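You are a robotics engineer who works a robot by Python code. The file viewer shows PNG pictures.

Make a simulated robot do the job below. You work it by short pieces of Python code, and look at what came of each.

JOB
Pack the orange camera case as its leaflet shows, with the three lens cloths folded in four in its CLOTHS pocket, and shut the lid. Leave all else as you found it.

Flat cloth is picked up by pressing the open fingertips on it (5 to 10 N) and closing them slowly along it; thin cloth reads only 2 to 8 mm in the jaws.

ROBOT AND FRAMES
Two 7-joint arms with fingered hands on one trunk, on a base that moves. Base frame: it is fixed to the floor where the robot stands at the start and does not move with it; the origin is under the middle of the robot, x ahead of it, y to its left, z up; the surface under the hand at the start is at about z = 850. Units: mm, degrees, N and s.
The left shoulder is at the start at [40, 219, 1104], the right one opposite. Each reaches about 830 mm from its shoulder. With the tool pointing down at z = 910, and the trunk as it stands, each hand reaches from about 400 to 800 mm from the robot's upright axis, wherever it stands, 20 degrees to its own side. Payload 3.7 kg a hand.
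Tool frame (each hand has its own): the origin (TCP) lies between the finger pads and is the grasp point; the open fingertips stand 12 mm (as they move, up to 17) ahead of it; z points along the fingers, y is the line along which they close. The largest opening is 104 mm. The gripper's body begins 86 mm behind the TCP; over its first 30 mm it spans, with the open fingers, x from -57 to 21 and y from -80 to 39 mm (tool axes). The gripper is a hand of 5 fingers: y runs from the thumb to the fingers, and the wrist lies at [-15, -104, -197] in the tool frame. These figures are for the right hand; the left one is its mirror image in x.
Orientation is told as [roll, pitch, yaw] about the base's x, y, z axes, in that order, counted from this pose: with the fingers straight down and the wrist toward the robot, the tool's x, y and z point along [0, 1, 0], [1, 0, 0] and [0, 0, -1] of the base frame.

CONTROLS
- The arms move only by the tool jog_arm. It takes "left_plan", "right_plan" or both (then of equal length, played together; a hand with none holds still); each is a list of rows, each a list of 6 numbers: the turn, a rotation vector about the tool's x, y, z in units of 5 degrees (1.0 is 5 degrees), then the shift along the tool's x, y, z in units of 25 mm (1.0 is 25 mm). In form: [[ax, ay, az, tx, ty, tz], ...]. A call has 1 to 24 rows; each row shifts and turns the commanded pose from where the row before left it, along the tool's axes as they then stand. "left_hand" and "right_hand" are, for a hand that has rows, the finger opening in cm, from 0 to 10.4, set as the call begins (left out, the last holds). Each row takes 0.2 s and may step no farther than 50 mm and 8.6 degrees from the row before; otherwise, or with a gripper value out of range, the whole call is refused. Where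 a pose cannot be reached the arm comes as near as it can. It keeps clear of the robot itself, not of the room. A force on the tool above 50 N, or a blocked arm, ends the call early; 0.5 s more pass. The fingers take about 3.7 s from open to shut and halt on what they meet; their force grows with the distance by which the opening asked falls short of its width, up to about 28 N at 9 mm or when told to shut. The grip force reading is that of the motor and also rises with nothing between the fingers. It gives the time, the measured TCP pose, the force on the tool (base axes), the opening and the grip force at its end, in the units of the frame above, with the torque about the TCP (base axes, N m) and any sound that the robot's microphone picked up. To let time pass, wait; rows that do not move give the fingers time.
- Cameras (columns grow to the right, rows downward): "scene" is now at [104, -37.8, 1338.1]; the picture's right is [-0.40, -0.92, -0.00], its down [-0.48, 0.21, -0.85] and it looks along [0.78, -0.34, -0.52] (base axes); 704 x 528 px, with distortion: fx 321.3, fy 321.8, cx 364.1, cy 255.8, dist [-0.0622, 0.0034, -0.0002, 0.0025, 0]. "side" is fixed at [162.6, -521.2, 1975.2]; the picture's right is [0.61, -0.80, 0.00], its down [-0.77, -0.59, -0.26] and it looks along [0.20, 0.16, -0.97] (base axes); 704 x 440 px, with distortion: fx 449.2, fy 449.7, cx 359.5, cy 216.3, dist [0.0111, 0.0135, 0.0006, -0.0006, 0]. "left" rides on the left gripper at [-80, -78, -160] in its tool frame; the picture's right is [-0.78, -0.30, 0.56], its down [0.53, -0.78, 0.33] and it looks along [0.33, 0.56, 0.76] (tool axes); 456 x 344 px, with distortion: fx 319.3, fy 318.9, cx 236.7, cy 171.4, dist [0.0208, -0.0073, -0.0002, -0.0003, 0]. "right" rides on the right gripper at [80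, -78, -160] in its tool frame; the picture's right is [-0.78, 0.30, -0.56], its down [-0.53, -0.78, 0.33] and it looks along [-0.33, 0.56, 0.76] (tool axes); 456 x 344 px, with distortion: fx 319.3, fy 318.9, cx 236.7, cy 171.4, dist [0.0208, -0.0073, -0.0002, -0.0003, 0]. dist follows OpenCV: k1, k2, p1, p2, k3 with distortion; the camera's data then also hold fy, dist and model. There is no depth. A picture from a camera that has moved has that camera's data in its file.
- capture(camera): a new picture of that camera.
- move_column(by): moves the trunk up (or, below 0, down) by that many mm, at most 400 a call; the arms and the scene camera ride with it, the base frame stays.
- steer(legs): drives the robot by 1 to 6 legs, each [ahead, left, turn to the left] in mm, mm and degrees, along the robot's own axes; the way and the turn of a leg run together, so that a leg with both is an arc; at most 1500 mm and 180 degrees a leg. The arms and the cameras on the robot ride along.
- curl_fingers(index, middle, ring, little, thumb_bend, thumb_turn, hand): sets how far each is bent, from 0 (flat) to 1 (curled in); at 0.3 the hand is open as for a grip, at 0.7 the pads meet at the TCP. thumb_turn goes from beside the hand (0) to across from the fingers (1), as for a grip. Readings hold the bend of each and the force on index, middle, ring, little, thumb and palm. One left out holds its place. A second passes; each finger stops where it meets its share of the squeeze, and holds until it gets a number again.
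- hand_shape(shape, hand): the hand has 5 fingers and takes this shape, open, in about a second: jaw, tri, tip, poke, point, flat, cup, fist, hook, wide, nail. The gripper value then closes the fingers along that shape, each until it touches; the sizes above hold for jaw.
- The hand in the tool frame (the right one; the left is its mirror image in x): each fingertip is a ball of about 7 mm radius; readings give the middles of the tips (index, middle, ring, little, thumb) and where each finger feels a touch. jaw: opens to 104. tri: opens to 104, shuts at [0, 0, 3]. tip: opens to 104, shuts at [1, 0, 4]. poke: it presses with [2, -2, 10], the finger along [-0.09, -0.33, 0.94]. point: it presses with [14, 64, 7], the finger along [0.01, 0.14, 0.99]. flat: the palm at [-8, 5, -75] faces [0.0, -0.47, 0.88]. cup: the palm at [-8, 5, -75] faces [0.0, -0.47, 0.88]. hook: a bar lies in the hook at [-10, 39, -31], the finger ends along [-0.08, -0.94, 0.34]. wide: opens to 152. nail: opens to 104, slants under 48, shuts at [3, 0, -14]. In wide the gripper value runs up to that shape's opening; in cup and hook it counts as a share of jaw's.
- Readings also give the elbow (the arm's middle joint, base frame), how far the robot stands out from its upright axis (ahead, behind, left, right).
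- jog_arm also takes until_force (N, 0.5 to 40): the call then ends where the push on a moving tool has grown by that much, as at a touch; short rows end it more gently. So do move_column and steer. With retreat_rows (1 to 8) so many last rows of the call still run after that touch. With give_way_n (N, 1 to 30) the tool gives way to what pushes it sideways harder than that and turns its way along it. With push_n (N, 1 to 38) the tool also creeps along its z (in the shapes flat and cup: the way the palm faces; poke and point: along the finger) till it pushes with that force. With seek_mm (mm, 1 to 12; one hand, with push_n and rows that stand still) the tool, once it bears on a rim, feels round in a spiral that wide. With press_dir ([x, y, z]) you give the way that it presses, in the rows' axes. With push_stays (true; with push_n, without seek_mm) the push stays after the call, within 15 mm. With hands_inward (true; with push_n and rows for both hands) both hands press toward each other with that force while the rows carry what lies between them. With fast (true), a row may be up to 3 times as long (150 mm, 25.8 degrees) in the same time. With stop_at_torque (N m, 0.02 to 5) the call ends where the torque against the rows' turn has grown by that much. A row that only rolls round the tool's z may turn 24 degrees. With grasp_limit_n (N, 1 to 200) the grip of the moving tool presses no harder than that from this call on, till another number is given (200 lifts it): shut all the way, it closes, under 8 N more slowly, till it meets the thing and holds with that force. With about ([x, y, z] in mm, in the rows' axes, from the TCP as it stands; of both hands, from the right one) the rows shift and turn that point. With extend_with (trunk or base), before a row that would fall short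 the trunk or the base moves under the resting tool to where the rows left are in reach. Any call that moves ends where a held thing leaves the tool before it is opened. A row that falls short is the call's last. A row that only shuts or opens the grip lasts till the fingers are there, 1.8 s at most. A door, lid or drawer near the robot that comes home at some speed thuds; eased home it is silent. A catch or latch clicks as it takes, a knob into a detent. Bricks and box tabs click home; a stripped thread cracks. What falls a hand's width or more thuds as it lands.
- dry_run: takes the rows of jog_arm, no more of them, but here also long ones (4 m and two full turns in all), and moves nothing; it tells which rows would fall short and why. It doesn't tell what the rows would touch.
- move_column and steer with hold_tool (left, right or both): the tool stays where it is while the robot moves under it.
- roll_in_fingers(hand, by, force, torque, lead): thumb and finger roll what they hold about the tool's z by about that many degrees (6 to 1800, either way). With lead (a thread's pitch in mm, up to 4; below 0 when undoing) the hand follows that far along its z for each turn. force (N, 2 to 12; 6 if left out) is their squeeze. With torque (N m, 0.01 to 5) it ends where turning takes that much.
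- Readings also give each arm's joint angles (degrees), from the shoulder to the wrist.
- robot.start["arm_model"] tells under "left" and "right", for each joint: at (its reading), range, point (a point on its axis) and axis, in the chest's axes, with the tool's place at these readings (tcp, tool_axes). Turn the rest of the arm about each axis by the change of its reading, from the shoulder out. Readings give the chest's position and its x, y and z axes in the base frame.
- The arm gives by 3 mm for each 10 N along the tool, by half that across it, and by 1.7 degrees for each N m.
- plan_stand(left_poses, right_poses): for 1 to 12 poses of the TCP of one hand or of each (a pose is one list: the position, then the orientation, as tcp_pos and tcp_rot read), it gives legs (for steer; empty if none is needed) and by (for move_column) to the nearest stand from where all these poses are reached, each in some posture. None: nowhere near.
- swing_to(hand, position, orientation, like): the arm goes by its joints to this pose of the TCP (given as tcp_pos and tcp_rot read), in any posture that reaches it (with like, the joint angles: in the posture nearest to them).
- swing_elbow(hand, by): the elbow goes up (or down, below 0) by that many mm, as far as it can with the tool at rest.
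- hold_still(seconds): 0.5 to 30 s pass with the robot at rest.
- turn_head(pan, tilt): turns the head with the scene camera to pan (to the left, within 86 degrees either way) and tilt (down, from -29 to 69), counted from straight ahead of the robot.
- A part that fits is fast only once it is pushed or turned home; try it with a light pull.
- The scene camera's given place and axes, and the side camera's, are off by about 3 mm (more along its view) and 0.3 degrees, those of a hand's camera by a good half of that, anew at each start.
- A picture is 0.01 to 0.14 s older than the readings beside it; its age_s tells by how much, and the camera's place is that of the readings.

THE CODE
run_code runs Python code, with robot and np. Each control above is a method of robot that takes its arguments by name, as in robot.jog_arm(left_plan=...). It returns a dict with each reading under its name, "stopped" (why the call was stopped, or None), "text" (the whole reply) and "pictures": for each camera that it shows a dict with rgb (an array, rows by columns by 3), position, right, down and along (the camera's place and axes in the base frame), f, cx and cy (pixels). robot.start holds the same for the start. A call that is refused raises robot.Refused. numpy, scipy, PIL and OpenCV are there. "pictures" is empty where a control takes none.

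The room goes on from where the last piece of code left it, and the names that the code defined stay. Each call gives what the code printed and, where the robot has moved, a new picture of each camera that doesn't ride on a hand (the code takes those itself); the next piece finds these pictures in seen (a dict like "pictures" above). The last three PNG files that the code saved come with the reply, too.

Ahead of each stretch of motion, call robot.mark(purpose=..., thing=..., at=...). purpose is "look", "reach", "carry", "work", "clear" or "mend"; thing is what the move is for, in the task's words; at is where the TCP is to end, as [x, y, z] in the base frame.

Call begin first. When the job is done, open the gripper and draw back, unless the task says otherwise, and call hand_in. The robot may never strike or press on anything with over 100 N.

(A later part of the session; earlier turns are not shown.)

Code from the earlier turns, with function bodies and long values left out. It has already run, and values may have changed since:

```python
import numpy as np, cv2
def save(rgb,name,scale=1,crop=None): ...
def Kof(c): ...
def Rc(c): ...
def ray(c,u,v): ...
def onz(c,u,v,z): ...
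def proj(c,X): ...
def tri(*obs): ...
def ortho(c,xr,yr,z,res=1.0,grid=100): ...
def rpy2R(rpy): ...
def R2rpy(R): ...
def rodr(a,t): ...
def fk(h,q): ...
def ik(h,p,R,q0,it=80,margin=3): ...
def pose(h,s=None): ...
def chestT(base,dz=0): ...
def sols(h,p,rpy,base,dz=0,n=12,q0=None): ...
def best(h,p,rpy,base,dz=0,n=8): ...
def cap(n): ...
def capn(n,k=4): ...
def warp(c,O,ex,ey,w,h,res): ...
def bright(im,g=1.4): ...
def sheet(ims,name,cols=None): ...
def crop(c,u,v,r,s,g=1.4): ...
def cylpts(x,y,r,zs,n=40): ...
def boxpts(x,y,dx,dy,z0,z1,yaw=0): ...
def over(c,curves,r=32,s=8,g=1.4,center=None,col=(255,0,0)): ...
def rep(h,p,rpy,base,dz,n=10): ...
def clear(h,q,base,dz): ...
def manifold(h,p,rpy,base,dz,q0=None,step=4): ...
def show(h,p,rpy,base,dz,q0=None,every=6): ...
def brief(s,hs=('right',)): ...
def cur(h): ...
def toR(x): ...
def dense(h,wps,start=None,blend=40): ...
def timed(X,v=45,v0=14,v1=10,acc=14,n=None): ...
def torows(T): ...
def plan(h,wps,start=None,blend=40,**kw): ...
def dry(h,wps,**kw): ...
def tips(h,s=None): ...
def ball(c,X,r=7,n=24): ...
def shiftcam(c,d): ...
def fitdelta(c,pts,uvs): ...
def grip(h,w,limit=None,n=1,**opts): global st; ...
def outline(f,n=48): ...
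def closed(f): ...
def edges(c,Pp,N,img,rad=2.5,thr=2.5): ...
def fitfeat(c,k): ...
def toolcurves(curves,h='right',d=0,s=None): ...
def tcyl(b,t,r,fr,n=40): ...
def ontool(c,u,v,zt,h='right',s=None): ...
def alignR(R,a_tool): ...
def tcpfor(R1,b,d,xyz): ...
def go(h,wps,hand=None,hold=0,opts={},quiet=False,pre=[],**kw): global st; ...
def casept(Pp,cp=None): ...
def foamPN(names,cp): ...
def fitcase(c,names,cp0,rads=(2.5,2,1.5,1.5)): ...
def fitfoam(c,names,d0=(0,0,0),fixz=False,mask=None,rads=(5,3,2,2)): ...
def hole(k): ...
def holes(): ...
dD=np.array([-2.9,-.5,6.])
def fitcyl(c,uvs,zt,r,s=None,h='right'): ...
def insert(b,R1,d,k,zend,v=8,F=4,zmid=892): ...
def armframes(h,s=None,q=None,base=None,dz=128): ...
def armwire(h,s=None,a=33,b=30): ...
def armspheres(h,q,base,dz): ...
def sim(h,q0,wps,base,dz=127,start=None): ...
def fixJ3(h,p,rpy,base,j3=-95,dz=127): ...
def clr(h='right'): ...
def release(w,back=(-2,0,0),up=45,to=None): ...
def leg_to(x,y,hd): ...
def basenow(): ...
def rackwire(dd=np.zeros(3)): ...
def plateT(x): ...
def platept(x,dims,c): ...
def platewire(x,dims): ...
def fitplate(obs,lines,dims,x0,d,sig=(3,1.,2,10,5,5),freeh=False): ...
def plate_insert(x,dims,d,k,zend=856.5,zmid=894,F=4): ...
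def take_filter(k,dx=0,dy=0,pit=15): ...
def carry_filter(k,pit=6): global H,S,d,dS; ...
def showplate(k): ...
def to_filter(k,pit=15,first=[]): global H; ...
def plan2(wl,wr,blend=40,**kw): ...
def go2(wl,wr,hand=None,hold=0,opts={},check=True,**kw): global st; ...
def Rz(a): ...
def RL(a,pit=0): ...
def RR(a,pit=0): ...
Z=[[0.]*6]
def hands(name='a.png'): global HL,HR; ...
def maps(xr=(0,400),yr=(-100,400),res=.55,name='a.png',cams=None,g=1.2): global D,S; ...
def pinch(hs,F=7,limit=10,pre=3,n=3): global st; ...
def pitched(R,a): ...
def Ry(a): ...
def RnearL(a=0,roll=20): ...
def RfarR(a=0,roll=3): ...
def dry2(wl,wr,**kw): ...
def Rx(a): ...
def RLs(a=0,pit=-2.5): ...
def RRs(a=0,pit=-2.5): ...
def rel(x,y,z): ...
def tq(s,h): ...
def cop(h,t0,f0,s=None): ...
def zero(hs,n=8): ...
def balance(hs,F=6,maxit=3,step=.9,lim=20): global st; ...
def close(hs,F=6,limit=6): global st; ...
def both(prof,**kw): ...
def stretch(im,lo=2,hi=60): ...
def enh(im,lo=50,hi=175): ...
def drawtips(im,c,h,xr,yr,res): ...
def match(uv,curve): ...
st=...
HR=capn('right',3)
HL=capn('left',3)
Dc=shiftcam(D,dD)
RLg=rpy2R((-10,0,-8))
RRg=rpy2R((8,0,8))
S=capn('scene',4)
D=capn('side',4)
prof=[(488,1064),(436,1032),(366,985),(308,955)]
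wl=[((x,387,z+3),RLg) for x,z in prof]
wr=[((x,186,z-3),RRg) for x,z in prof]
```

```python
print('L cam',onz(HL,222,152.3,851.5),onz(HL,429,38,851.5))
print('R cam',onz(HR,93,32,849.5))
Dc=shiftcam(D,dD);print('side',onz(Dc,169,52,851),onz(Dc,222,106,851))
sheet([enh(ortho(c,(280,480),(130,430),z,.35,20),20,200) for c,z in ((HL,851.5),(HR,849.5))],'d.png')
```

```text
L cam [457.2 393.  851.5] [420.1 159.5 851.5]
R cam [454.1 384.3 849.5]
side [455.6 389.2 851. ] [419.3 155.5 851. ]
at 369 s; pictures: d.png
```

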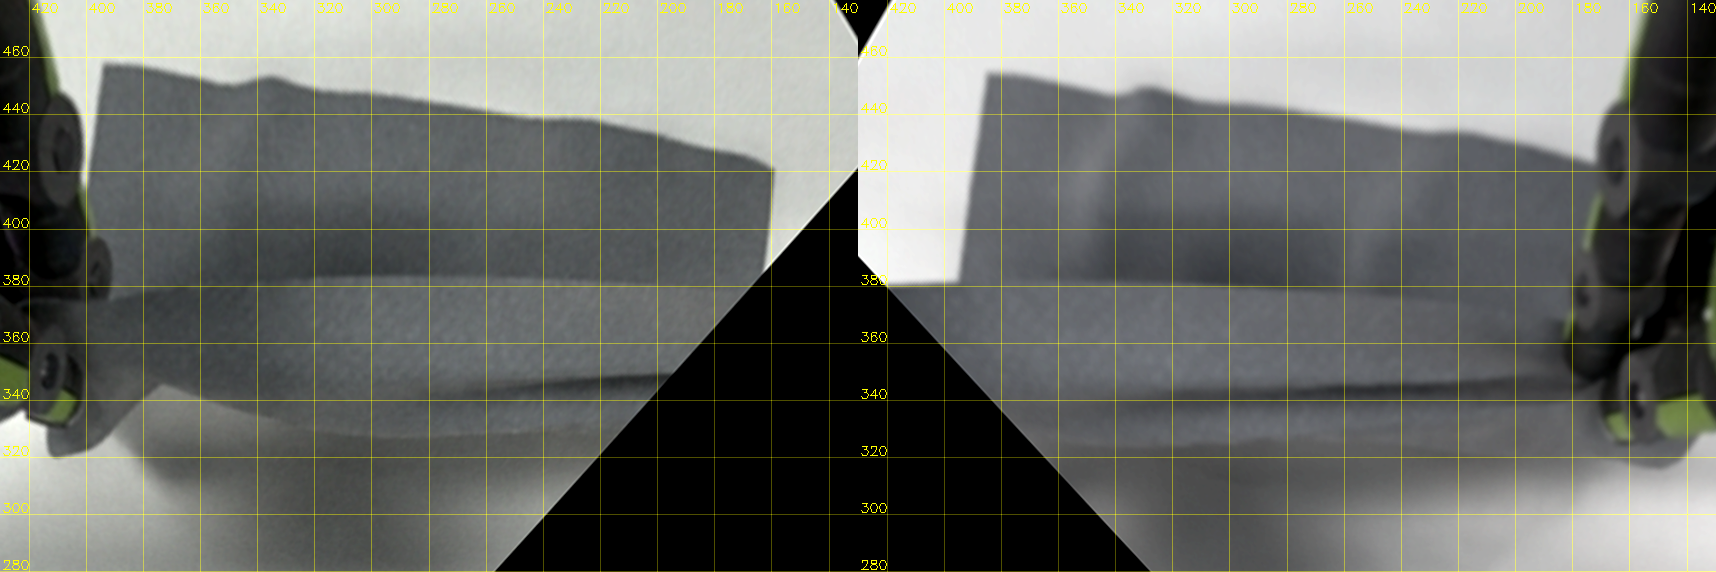

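```python
robot.mark(purpose='work',thing='grey lens cloth (first fold)',at=[430,368,868])
RLf=Rz(-7)@rpy2R((-8,8,-8));RRf=Rz(-7)@rpy2R((7,0,8))
wl=[((360,382,948),Rz(-3)@rpy2R((-9,3,-8))),((405,373,915),RLf),((424,369,886),RLf)]
wr=[((322,184,935),Rz(-3)@rpy2R((8,0,8))),((350,178,905),RRf),((363,175.5,883),RRf)]
T=plan2(wl,wr,v=14,blend=20);print([round(float(np.linalg.norm(a[0]-b[0]-[3,8.5,0]))) for a,b in zip(T['left'],T['right'])])
go2(wl,wr,v=14,blend=20)
print(st['left_fingertips'],st['right_fingertips'])
hands('a.png');maps((250,560),(100,470),.45,'b.png')
```

```text
[193, 193, 193, 193, 194, 194, 194, 194, 194, 194, 194, 194]
t 372.5 stopped: None base [-115.4, 338.0, -0.0] chest [-112.7, 337.8, 1231.0]
  left [424.3, 368.8, 886.1] [-8.2, 7.8, -15.0] F [0.0, -0.8, 0.4] open 0.0 grip 5.0 
    q [78.8, 24.9, -99.5, 86.2, 58.9, -51.8, 61.4] el [213.2, 674.0, 1171.0] ff [0.0, 0.0, 0.0, 0.1, 0.0, 0.1]
  right [362.5, 175.6, 883.2] [7.2, -0.1, 0.9] F [0.4, 0.3, 0.5] open 0.0 grip 5.6 
    q [46.9, 49.2, -67.2, 114.3, 30.5, -66.6, 67.2] el [90.9, -107.9, 1085.9] ff [0.0, 0.0, 0.0, 0.0, 0.0, 0.0]
   ["left joints allow a turn about the tool's z of: [90.0, -100.0]", "right joints allow a turn about the tool's z of: [120.0, -210.0]"]
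   err [array([ 0.3, -0.2,  0.1]), array([-0.5,  0.1,  0.2])] 11 rows
[[-6.7, 4.3, 4.8], [11.0, 0.4, 4.9], [28.7, -0.1, -0.7], [41.2, 2.1, -12.9], [-0.2, -8.4, 4.8]] [[6.5, 4.1, 4.5], [-11.6, 3.9, 5.4], [-27.3, 0.6, 1.3], [-43.4, 1.0, -12.4], [0.8, -8.6, 4.3]]
at 373 s; pictures: scene, side, a.png, b.png
```

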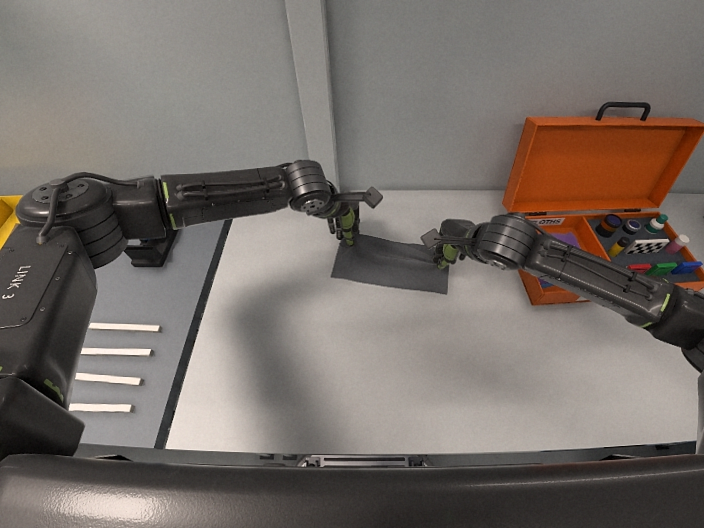

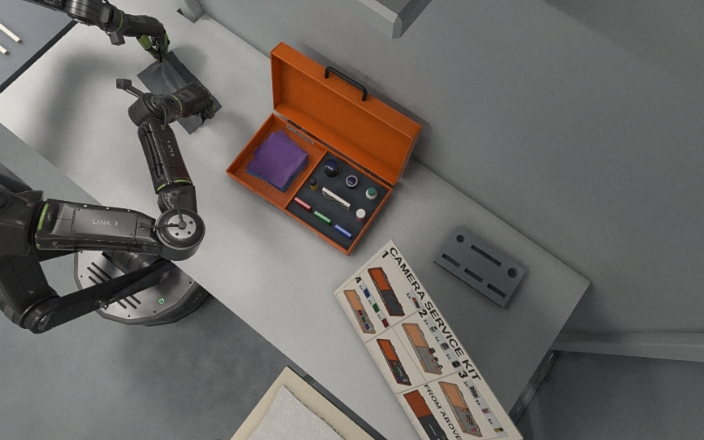

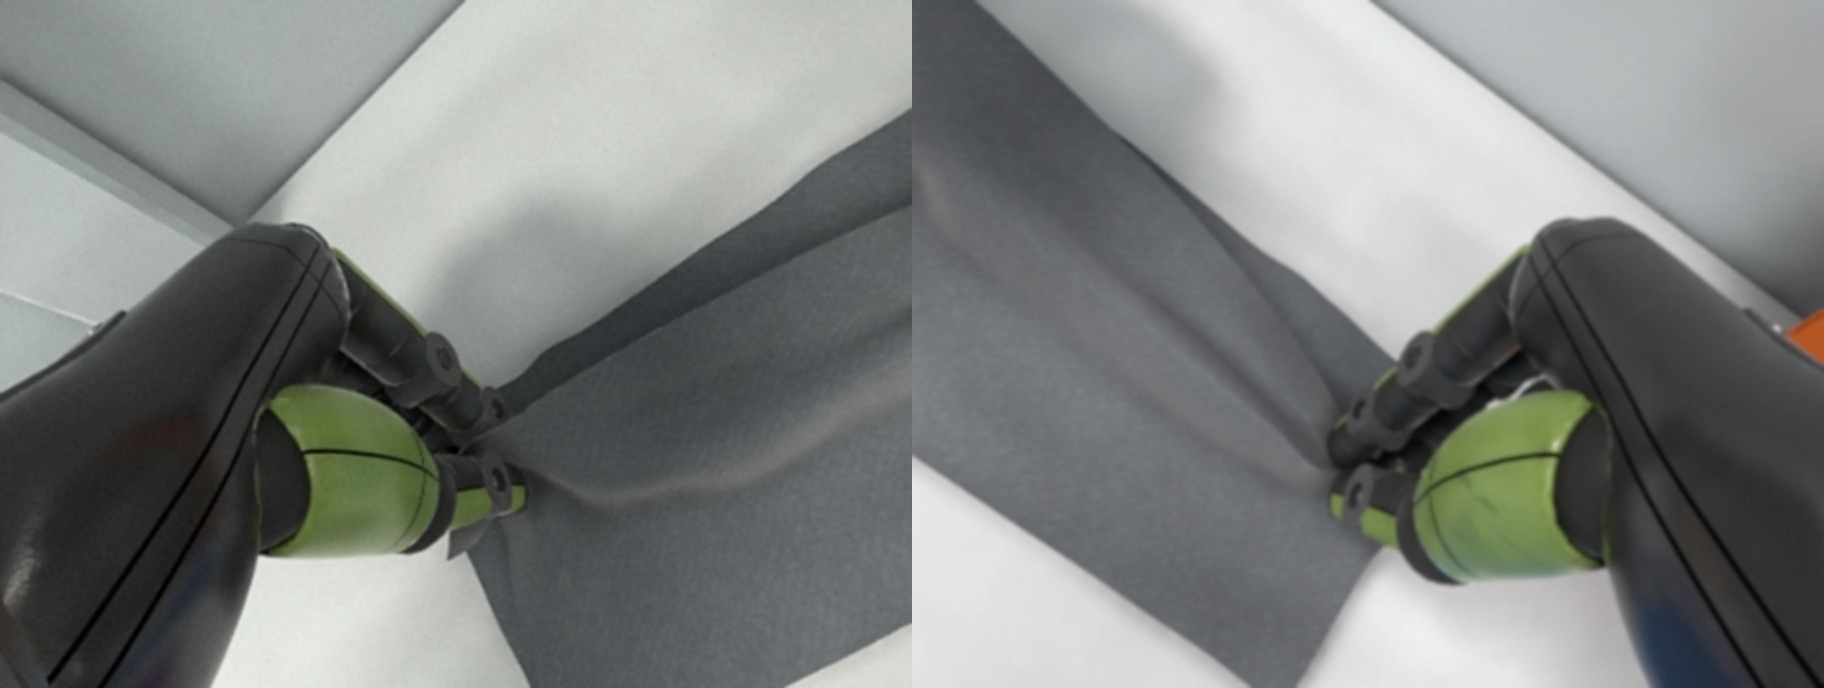

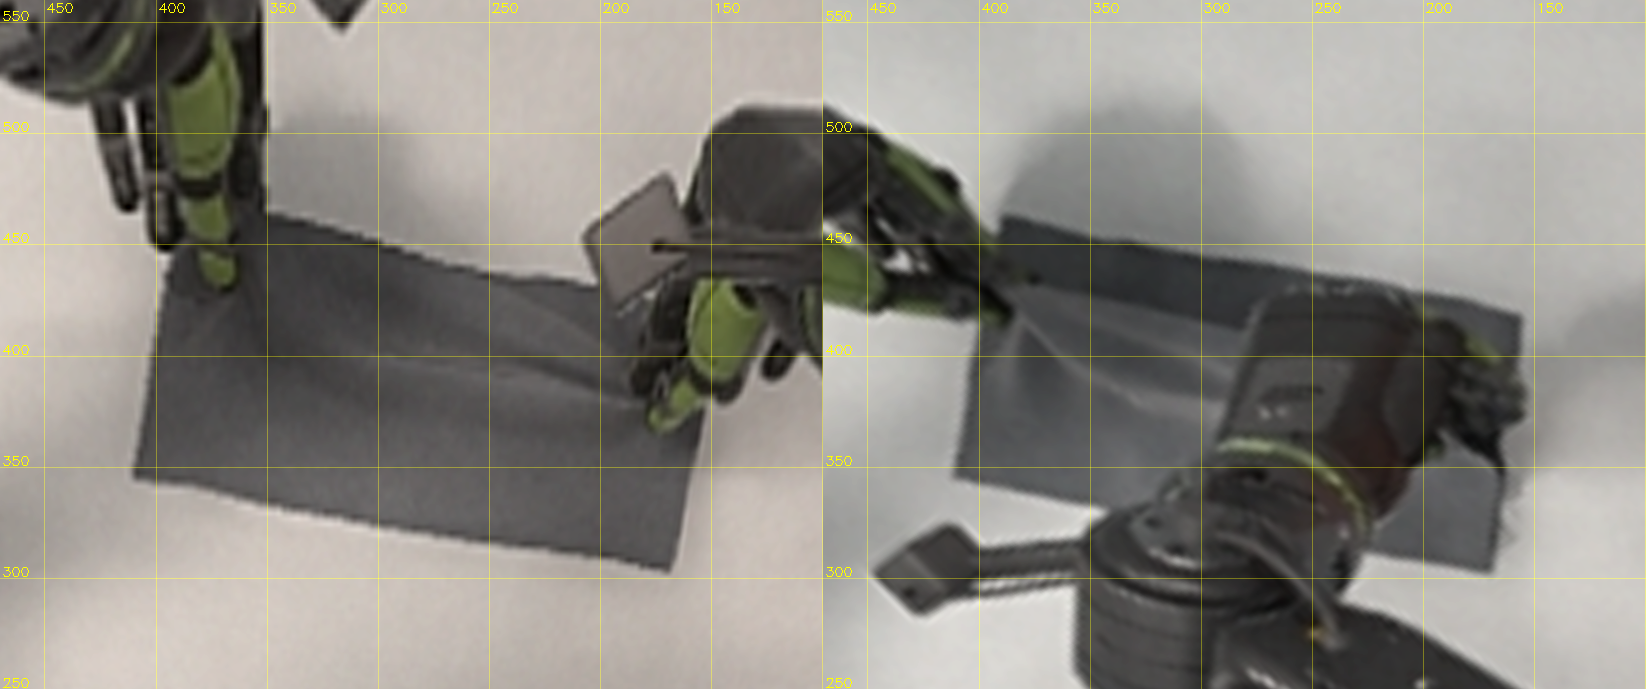

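```python
RLf2=Rz(-7)@rpy2R((-6,14,-8));RRf2=Rz(-7)@rpy2R((0,-.3,4))
go2([((437,367,867),RLf2)],[((371,174.5,864),RRf2)],v=8)
hands('a.png');maps((250,560),(100,470),.45,'b.png')
```

```text
t 374.2 stopped: None base [-115.4, 338.0, -0.0] chest [-112.7, 337.8, 1231.0]
  left [436.8, 367.2, 867.1] [-5.9, 14.2, -14.7] F [-0.1, -0.7, 0.6] open 0.0 grip 5.2 
    q [78.0, 18.8, -99.4, 74.2, 67.9, -54.7, 51.6] el [223.1, 642.1, 1165.0] ff [0.0, 0.0, 0.1, 0.0, 0.0, 0.0]
  right [371.5, 174.6, 863.8] [-0.3, -0.1, -3.0] F [0.4, 0.1, 1.6] open 0.0 grip 5.7 
    q [47.6, 43.1, -69.9, 110.4, 23.7, -75.5, 69.3] el [110.1, -82.9, 1071.9] ff [0.0, 0.0, 0.1, 0.1, 0.1, 0.0]
   ["left joints allow a turn about the tool's z of: [70.0, -80.0]", "right joints allow a turn about the tool's z of: [110.0, -210.0]"]
   err [array([-0.2,  0.2,  0.1]), array([ 0.5,  0.1, -0.2])] 6 rows
at 374 s; pictures: scene, side, a.png, b.png
```

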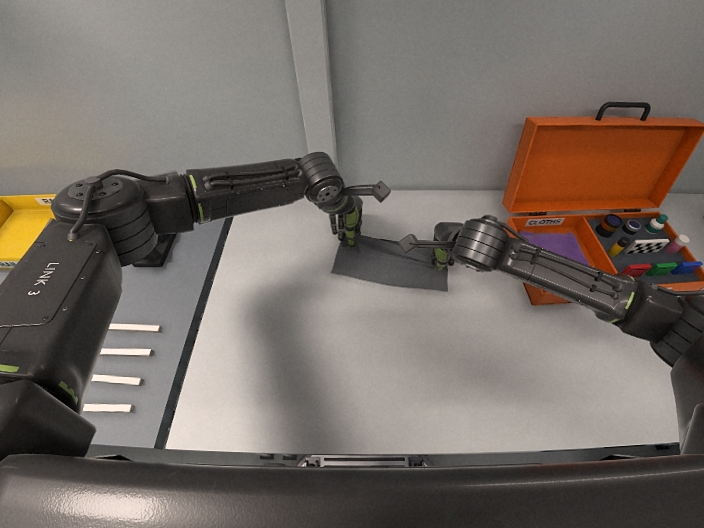

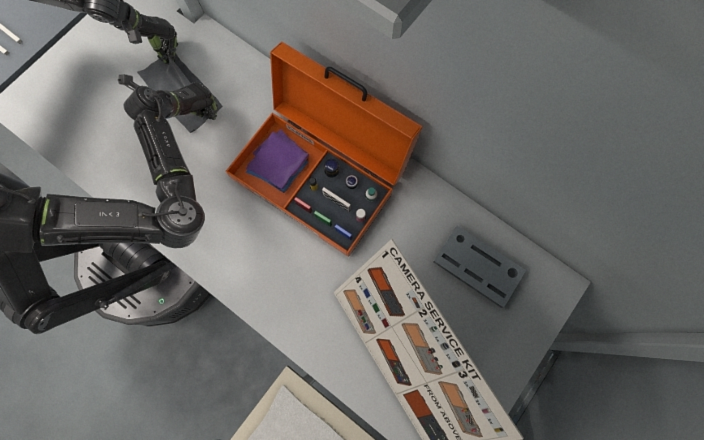

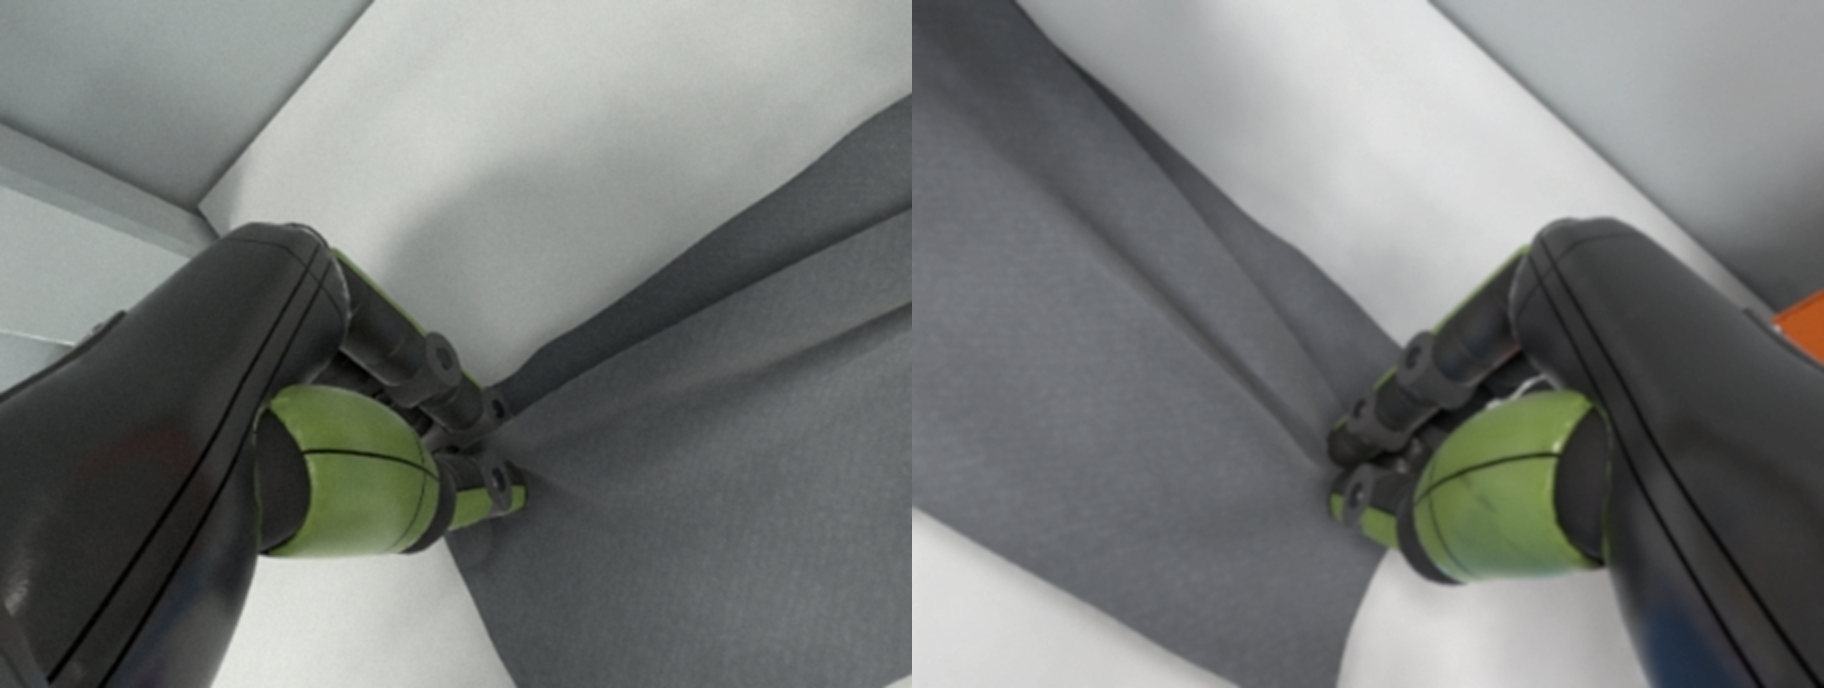

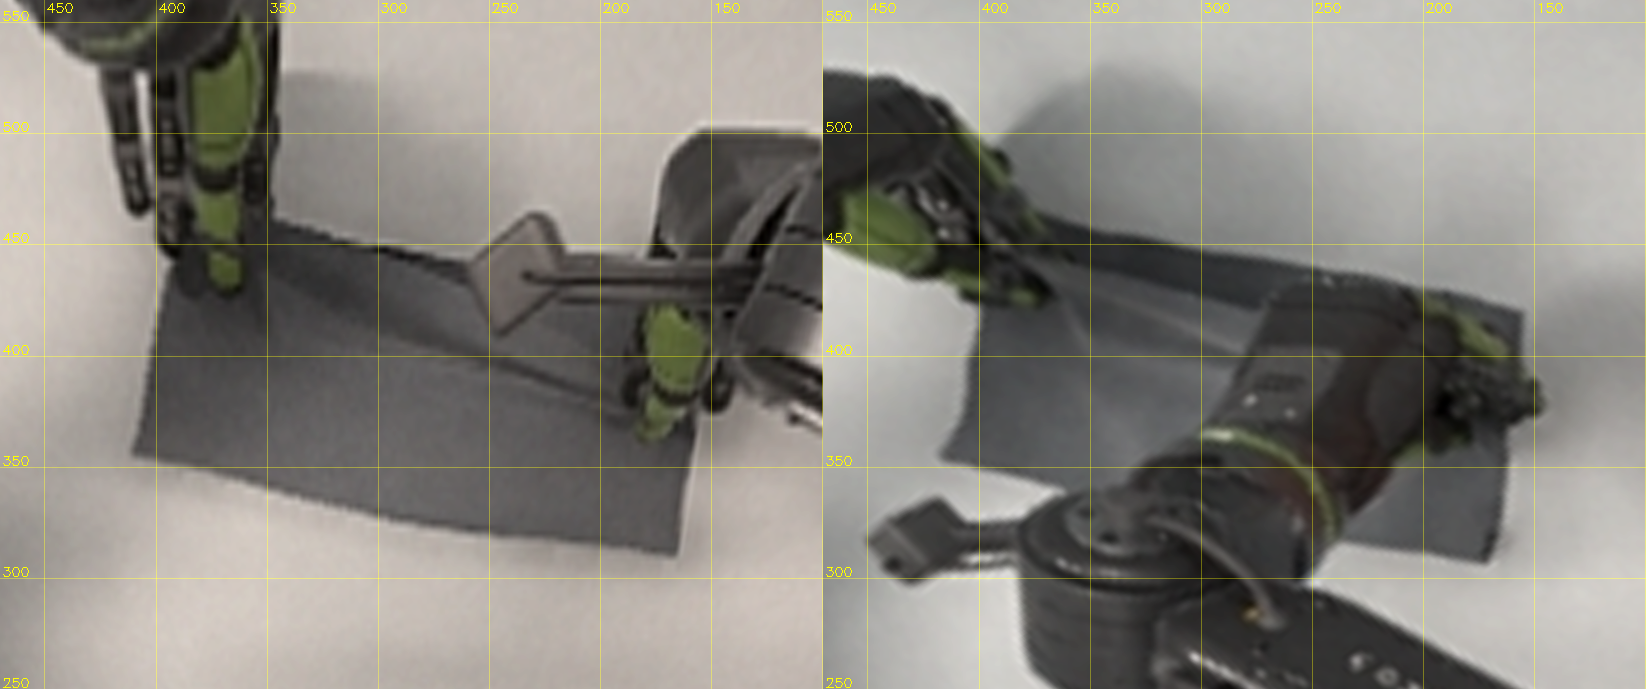

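```python
robot.mark(purpose='clear',thing='grey lens cloth',at=[390,173,900])
st=robot.jog_arm(right_plan=[[0,0,0,0,2.4/25,0]]*7,right_hand=4.0,push_n=2.5);brief(st,('right',));print(st['right_fingertips'])
hands('a.png');maps((250,560),(100,470),.45,'b.png')
```

```text
t 376.3 stopped: None base [-115.4, 338.0, -0.0] chest [-112.4, 337.8, 1231.0]
  right [388.3, 173.2, 861.6] [-0.2, -0.1, -3.0] F [0.3, 0.0, 0.3] open 38.8 grip 0.1 
    q [48.5, 41.8, -69.4, 106.6, 24.8, -73.7, 67.3] el [116.0, -78.0, 1072.1] ff [0.0, 0.1, 0.1, 0.0, 0.0, 0.0]
   ["right joints allow a turn about the tool's z of: [120.0, -210.0]"]
[[5.3, 28.0, 4.2], [-11.4, 26.6, 3.9], [-26.6, 27.8, -0.4], [-42.1, 29.0, -11.7], [-0.1, -28.4, 3.1]]
at 376 s; pictures: scene, side, a.png, b.png
```

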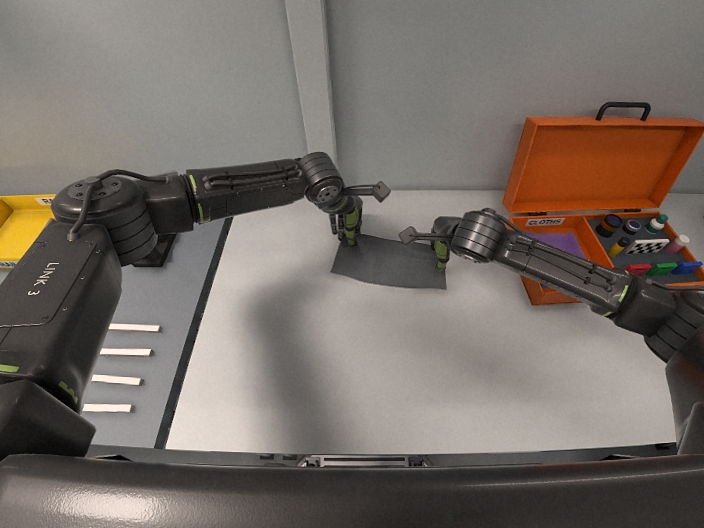

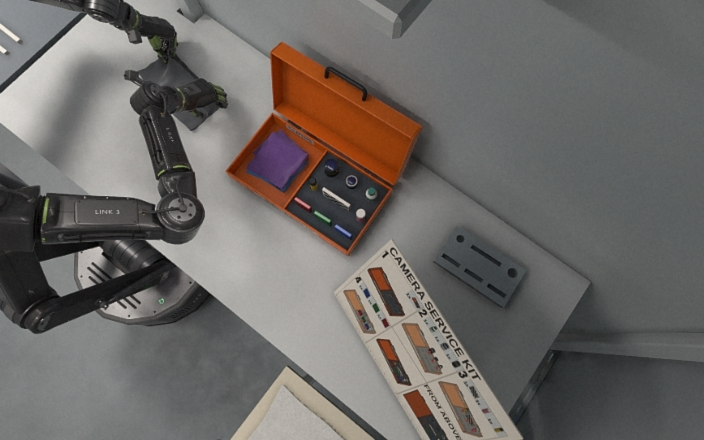

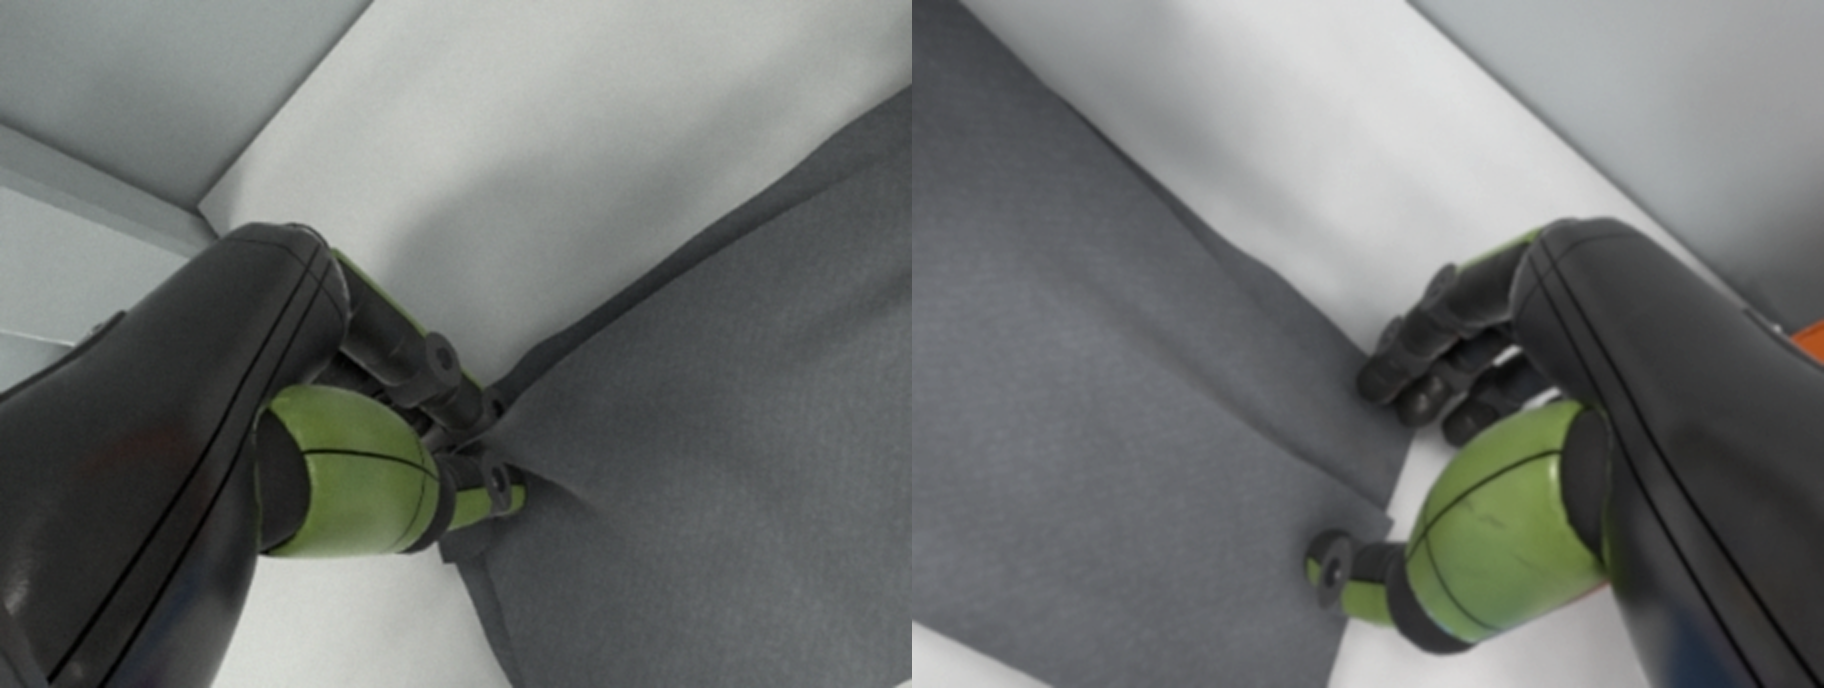

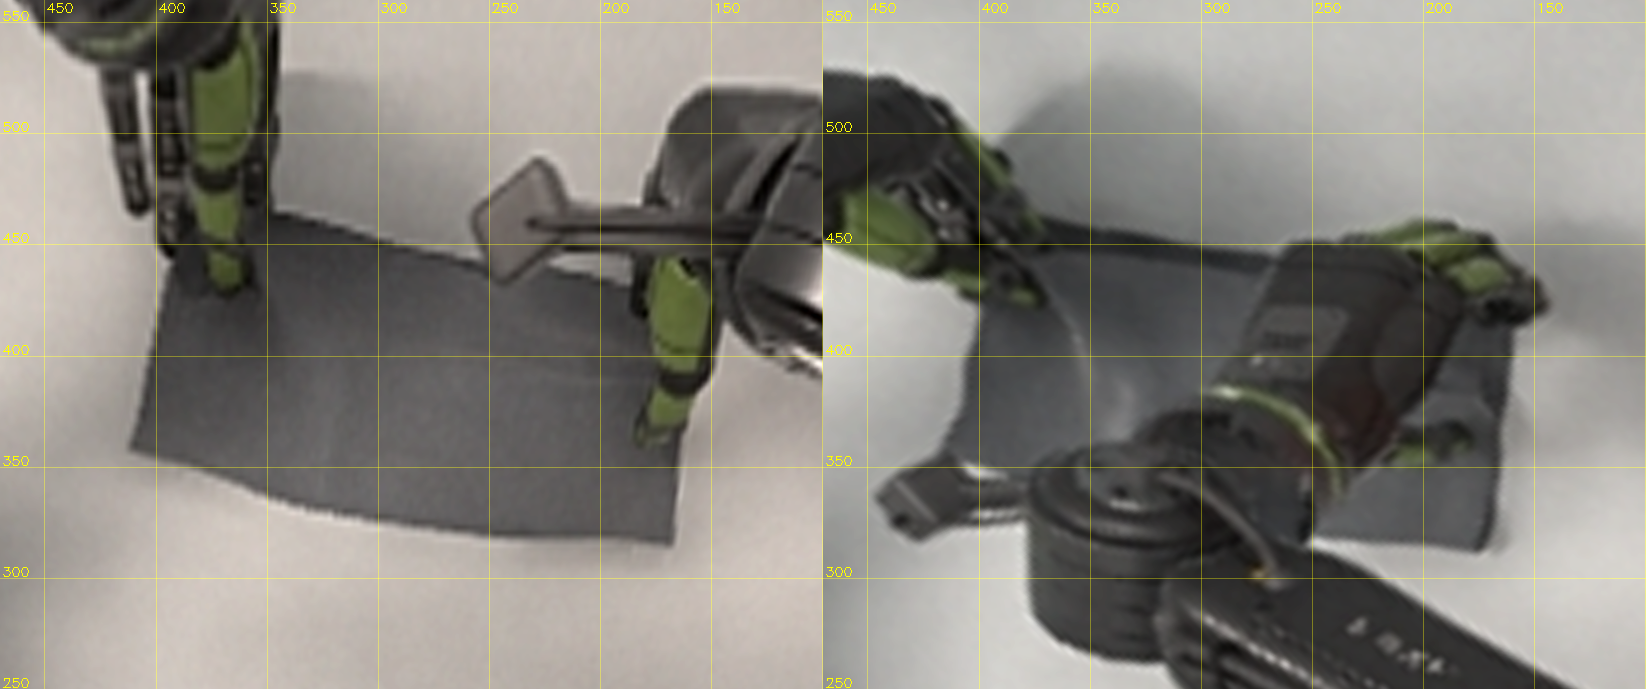

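```python
robot.mark(purpose='clear',thing='grey lens cloth',at=[420,380,945])
st=robot.jog_arm(left_plan=Z,left_hand=2.8)
p1,R1=pose('left');p2,R2=pose('right')
go2([(p1+[26,-3,6],None),(p1+[30,-3,32],None),((425,385,945),rpy2R((0,8,-42)))],[(p2+[10,0,12],None),(p2+[14,0,38],None),((405,170,945),rpy2R((0,0,25)))],v=18,blend=12)
hands('a.png');maps((250,560),(100,470),.45,'b.png')
```

```text
t 380.6 stopped: None base [-115.4, 338.0, -0.0] chest [-112.6, 337.9, 1230.5]
  left [425.4, 385.1, 945.0] [0.4, 8.0, -42.0] F [-0.2, -0.6, 0.1] open 29.2 grip 0.1 
    q [85.1, 27.5, -96.5, 87.0, 74.9, -53.6, 22.2] el [212.1, 687.0, 1204.1] ff [0.0, 0.0, 0.0, 0.1, 0.0, 0.1]
  right [405.1, 169.8, 945.6] [0.0, -0.2, 24.7] F [0.3, 0.0, 0.0] open 38.8 grip 0.0 
    q [59.5, 49.0, -66.5, 106.4, 52.4, -62.3, 31.7] el [120.0, -108.2, 1125.2] ff [0.0, 0.0, 0.1, 0.0, 0.0, 0.0]
   ["left joints allow a turn about the tool's z of: [80.0, -140.0]", "right joints allow a turn about the tool's z of: [150.0, -180.0]"]
   err [array([ 0.4,  0.1, -0. ]), array([ 0.1, -0.2,  0.6])] 13 rows
at 381 s; pictures: scene, side, a.png, b.png
```

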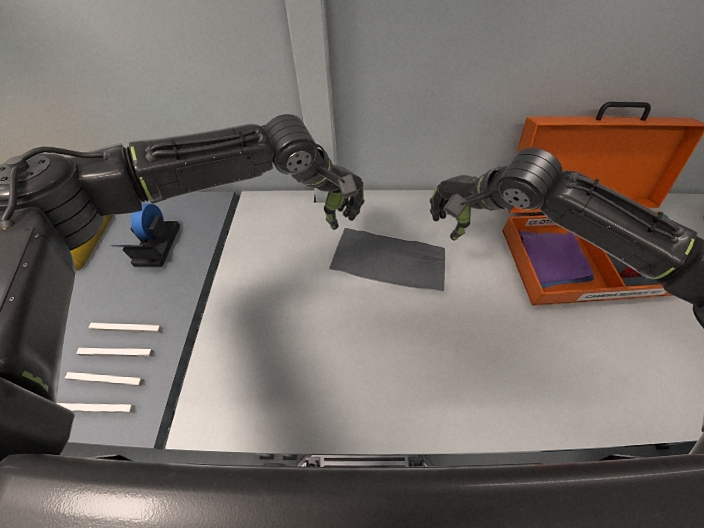

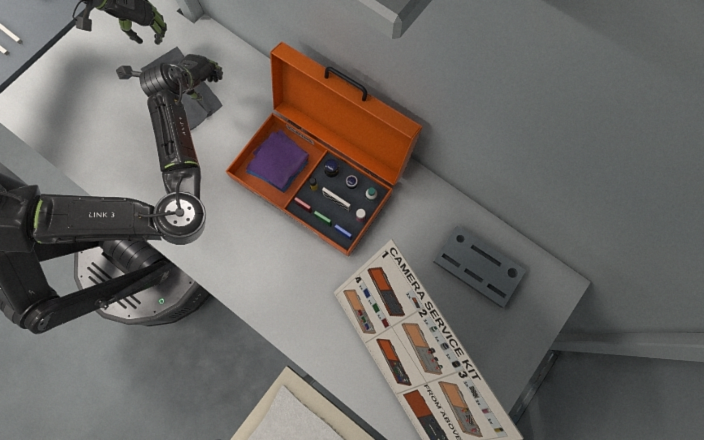

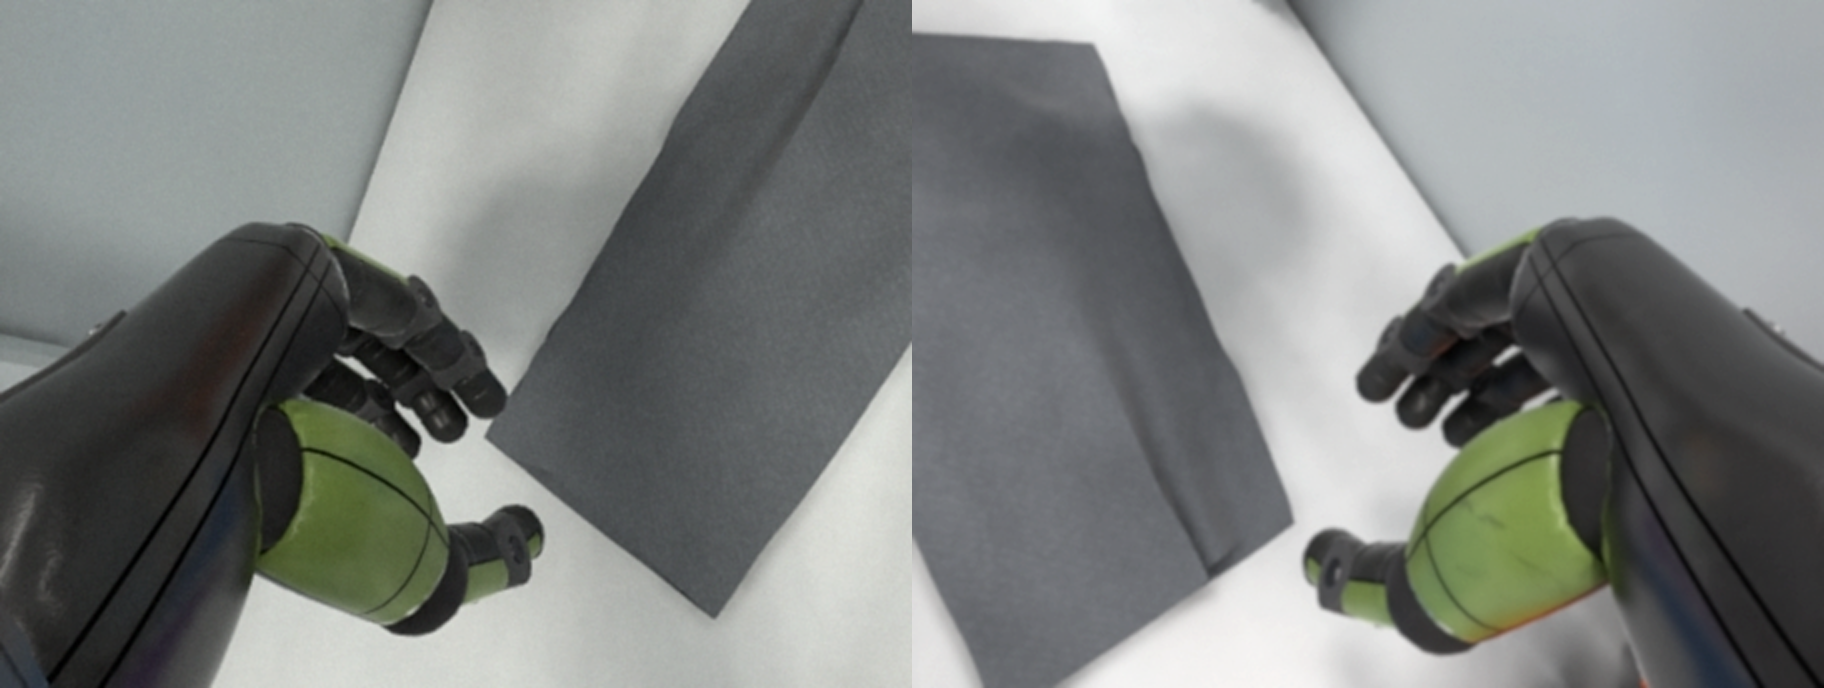

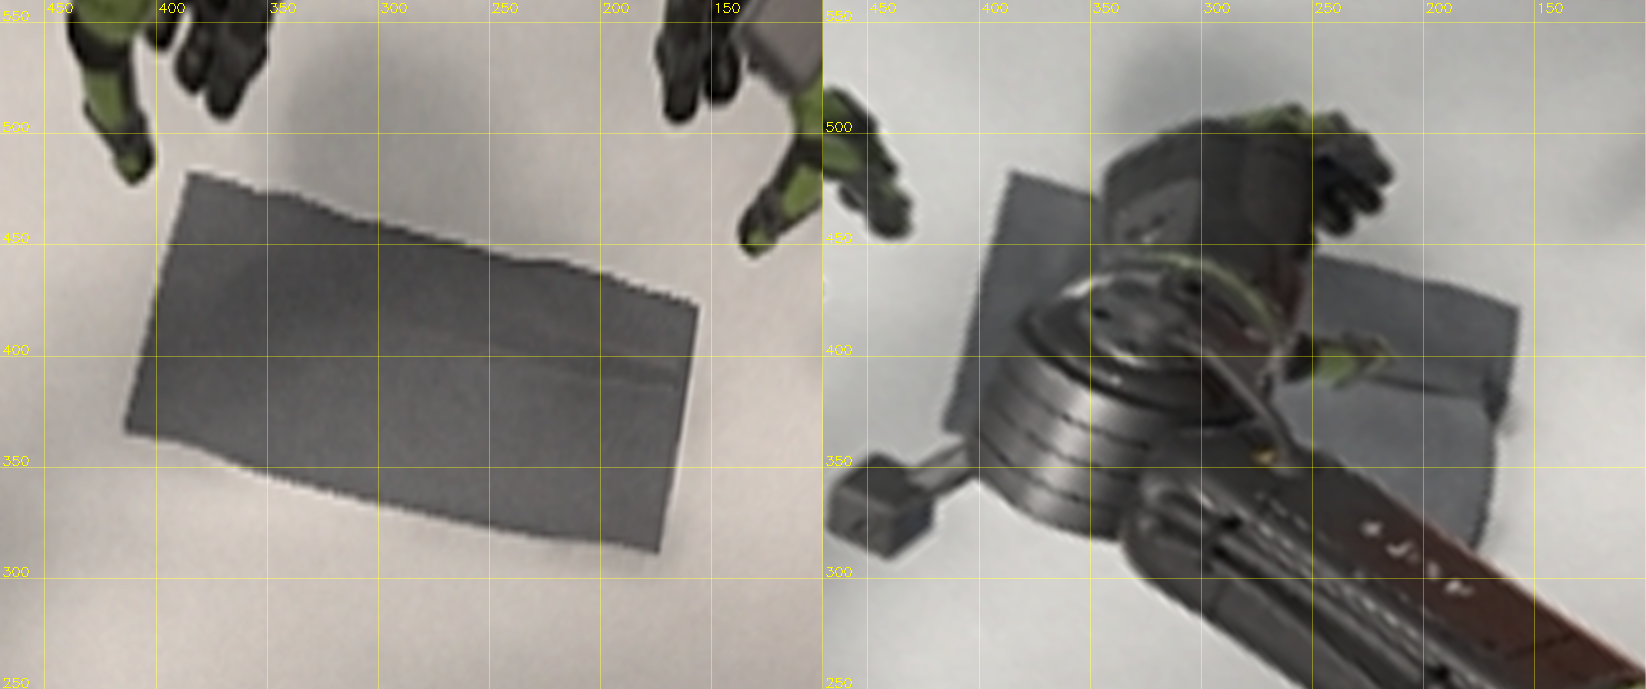

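```python
maps((250,560),(100,460),0.5,'g2_0.png')
```

```text
at 381 s; pictures: g2_0.png
```

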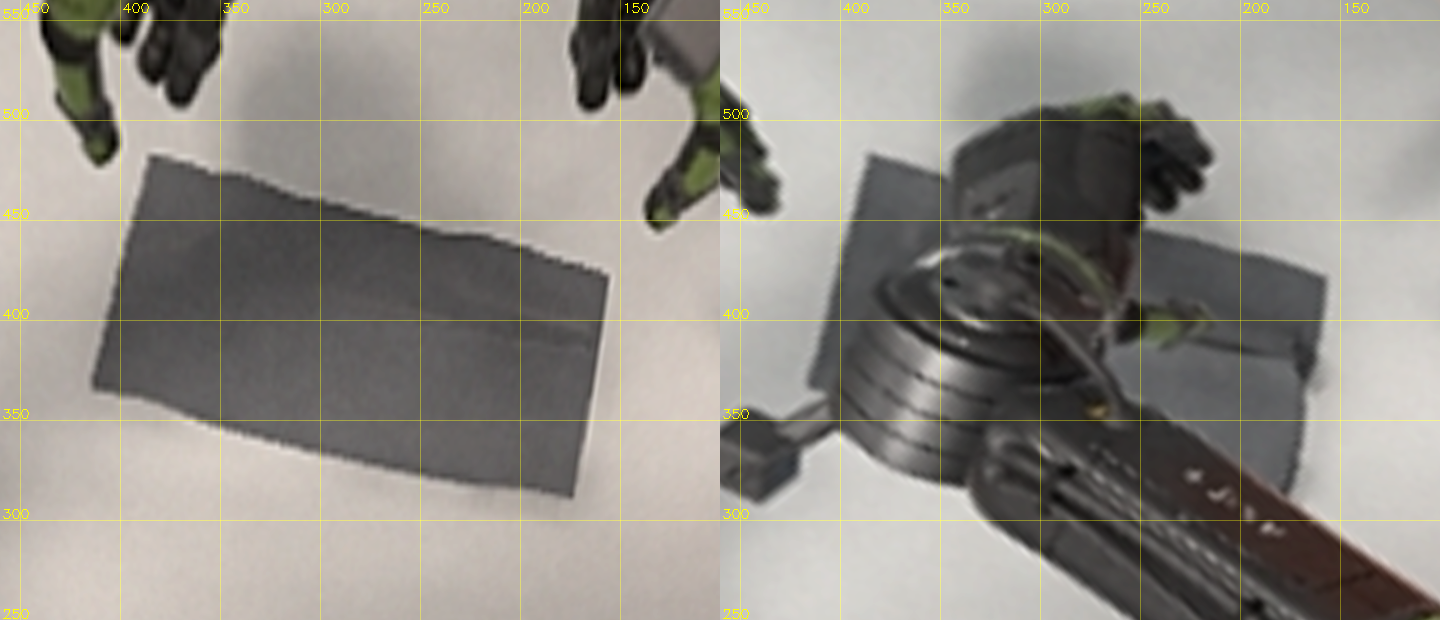

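```python
ang=-12
RN=Rz(ang+3.5)@Rx(-1.6)@RnearL(-3.5,18); RF=Rz(ang)@Rx(0.7)@RfarR(0,3)
print(R2rpy(RN),R2rpy(RF))
pn=np.array([356,292.]);pf=np.array([424,271.])
wl=[((pn[0]+15,pn[1]+55,950),Rz(ang)@RnearL(12,16)),((pn[0],pn[1],915),RN),((pn[0],pn[1],868),RN)]
wr=[((pf[0]-4,pf[1]-56,948),Rz(ang)@RfarR(-22)),((pf[0],pf[1],915),RF),((pf[0],pf[1],867),RF)]
dry2(wl,wr,v1=5)
brief(st,('left','right'))
```

```text
[  18.1   -1.6 -102. ] [ 3.  -0.7 78. ]
12 every row is in reach
left fingertips at the last pose, as now bent (base frame): [[346.0, 272.0, 864.0], [362.0, 269.0, 869.0], [377.0, 266.0, 878.0], [386.0, 261.0, 894.0], [360.0, 313.0, 865.0]]
right fingertips at the last pose, as now bent (base frame): [[423.0, 299.0, 863.0], [440.0, 296.0, 862.0], [456.0, 293.0, 866.0], [471.0, 291.0, 877.0], [418.0, 244.0, 863.0]]
t 380.6 stopped: None base [-115.4, 338.0, -0.0] chest [-112.6, 337.9, 1230.5]
  left [425.4, 385.1, 945.0] [0.4, 8.0, -42.0] F [-0.2, -0.6, 0.1] open 29.2 grip 0.1 
    q [85.1, 27.5, -96.5, 87.0, 74.9, -53.6, 22.2] el [212.1, 687.0, 1204.1] ff [0.0, 0.0, 0.0, 0.1, 0.0, 0.1]
  right [405.1, 169.8, 945.6] [0.0, -0.2, 24.7] F [0.3, 0.0, 0.0] open 38.8 grip 0.0 
    q [59.5, 49.0, -66.5, 106.4, 52.4, -62.3, 31.7] el [120.0, -108.2, 1125.2] ff [0.0, 0.0, 0.1, 0.0, 0.0, 0.0]
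   ["left joints allow a turn about the tool's z of: [80.0, -140.0]", "right joints allow a turn about the tool's z of: [150.0, -180.0]"]
at 381 s; pictures: scene, side
```

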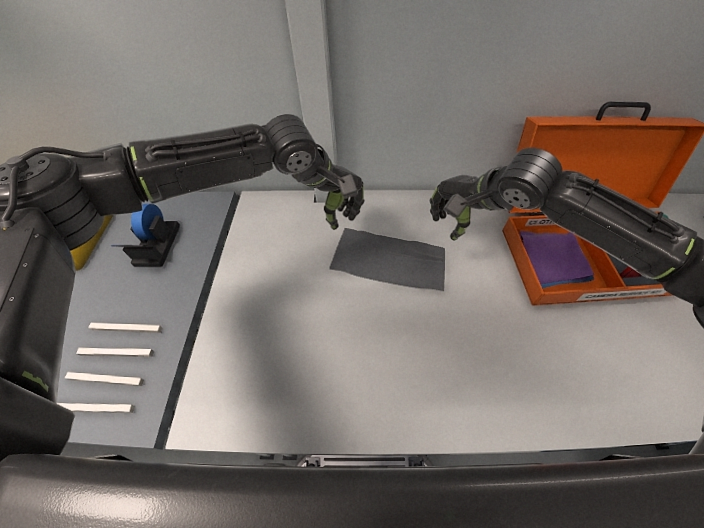

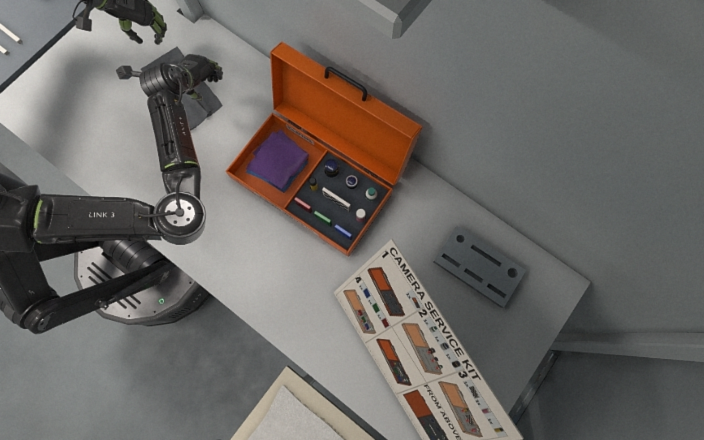

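```python
robot.mark(purpose='reach',thing='grey lens cloth',at=[356,292,862])
pn=np.array([355.5,292.5]);pf=np.array([425,270.5])
wl=[((pn[0]+12,pn[1]+60,950),Rz(ang)@RnearL(12,16)),((pn[0],pn[1],915),RN),((pn[0],pn[1],868),RN)]
wr=[((pf[0]+2,pf[1]-56,948),Rz(ang)@RfarR(-20)),((pf[0],pf[1],915),RF),((pf[0],pf[1],867),RF)]
go2(wl,wr,hand=(3.8,3.9),v1=5)
hs=['left','right']
Z0=zero(hs)
hands('g2_h.png')
maps((250,560),(100,460),0.5,'g2_1.png')
```

```text
t 384.1 stopped: None base [-115.4, 338.0, -0.0] chest [-112.0, 338.1, 1231.9]
  left [355.0, 291.1, 869.5] [17.8, -2.0, -102.2] F [-0.1, -0.1, 0.3] open 38.4 grip 0.0 
    q [72.3, 23.1, -97.5, 88.4, 88.5, -34.6, -48.8] el [208.1, 664.9, 1139.1] ff [0.0, 0.0, 0.0, 0.0, 0.1, 0.0]
  right [424.4, 271.0, 866.7] [3.4, -0.7, 78.2] F [0.4, -0.1, 0.6] open 38.8 grip 0.0 
    q [59.1, 25.5, -66.7, 67.3, 91.0, -61.9, -48.5] el [181.1, 0.1, 1089.0] ff [0.0, 0.1, 0.0, 0.1, 0.0, 0.0]
   ["left joints allow a turn about the tool's z of: [150.0, -10.0]", "right joints allow a turn about the tool's z of: [110.0, -40.0]"]
   err [array([-0.5, -1.4,  1.5]), array([-0.6,  0.5, -0.3])] 12 rows
at 384 s; pictures: scene, side, g2_h.png, g2_1.png
```

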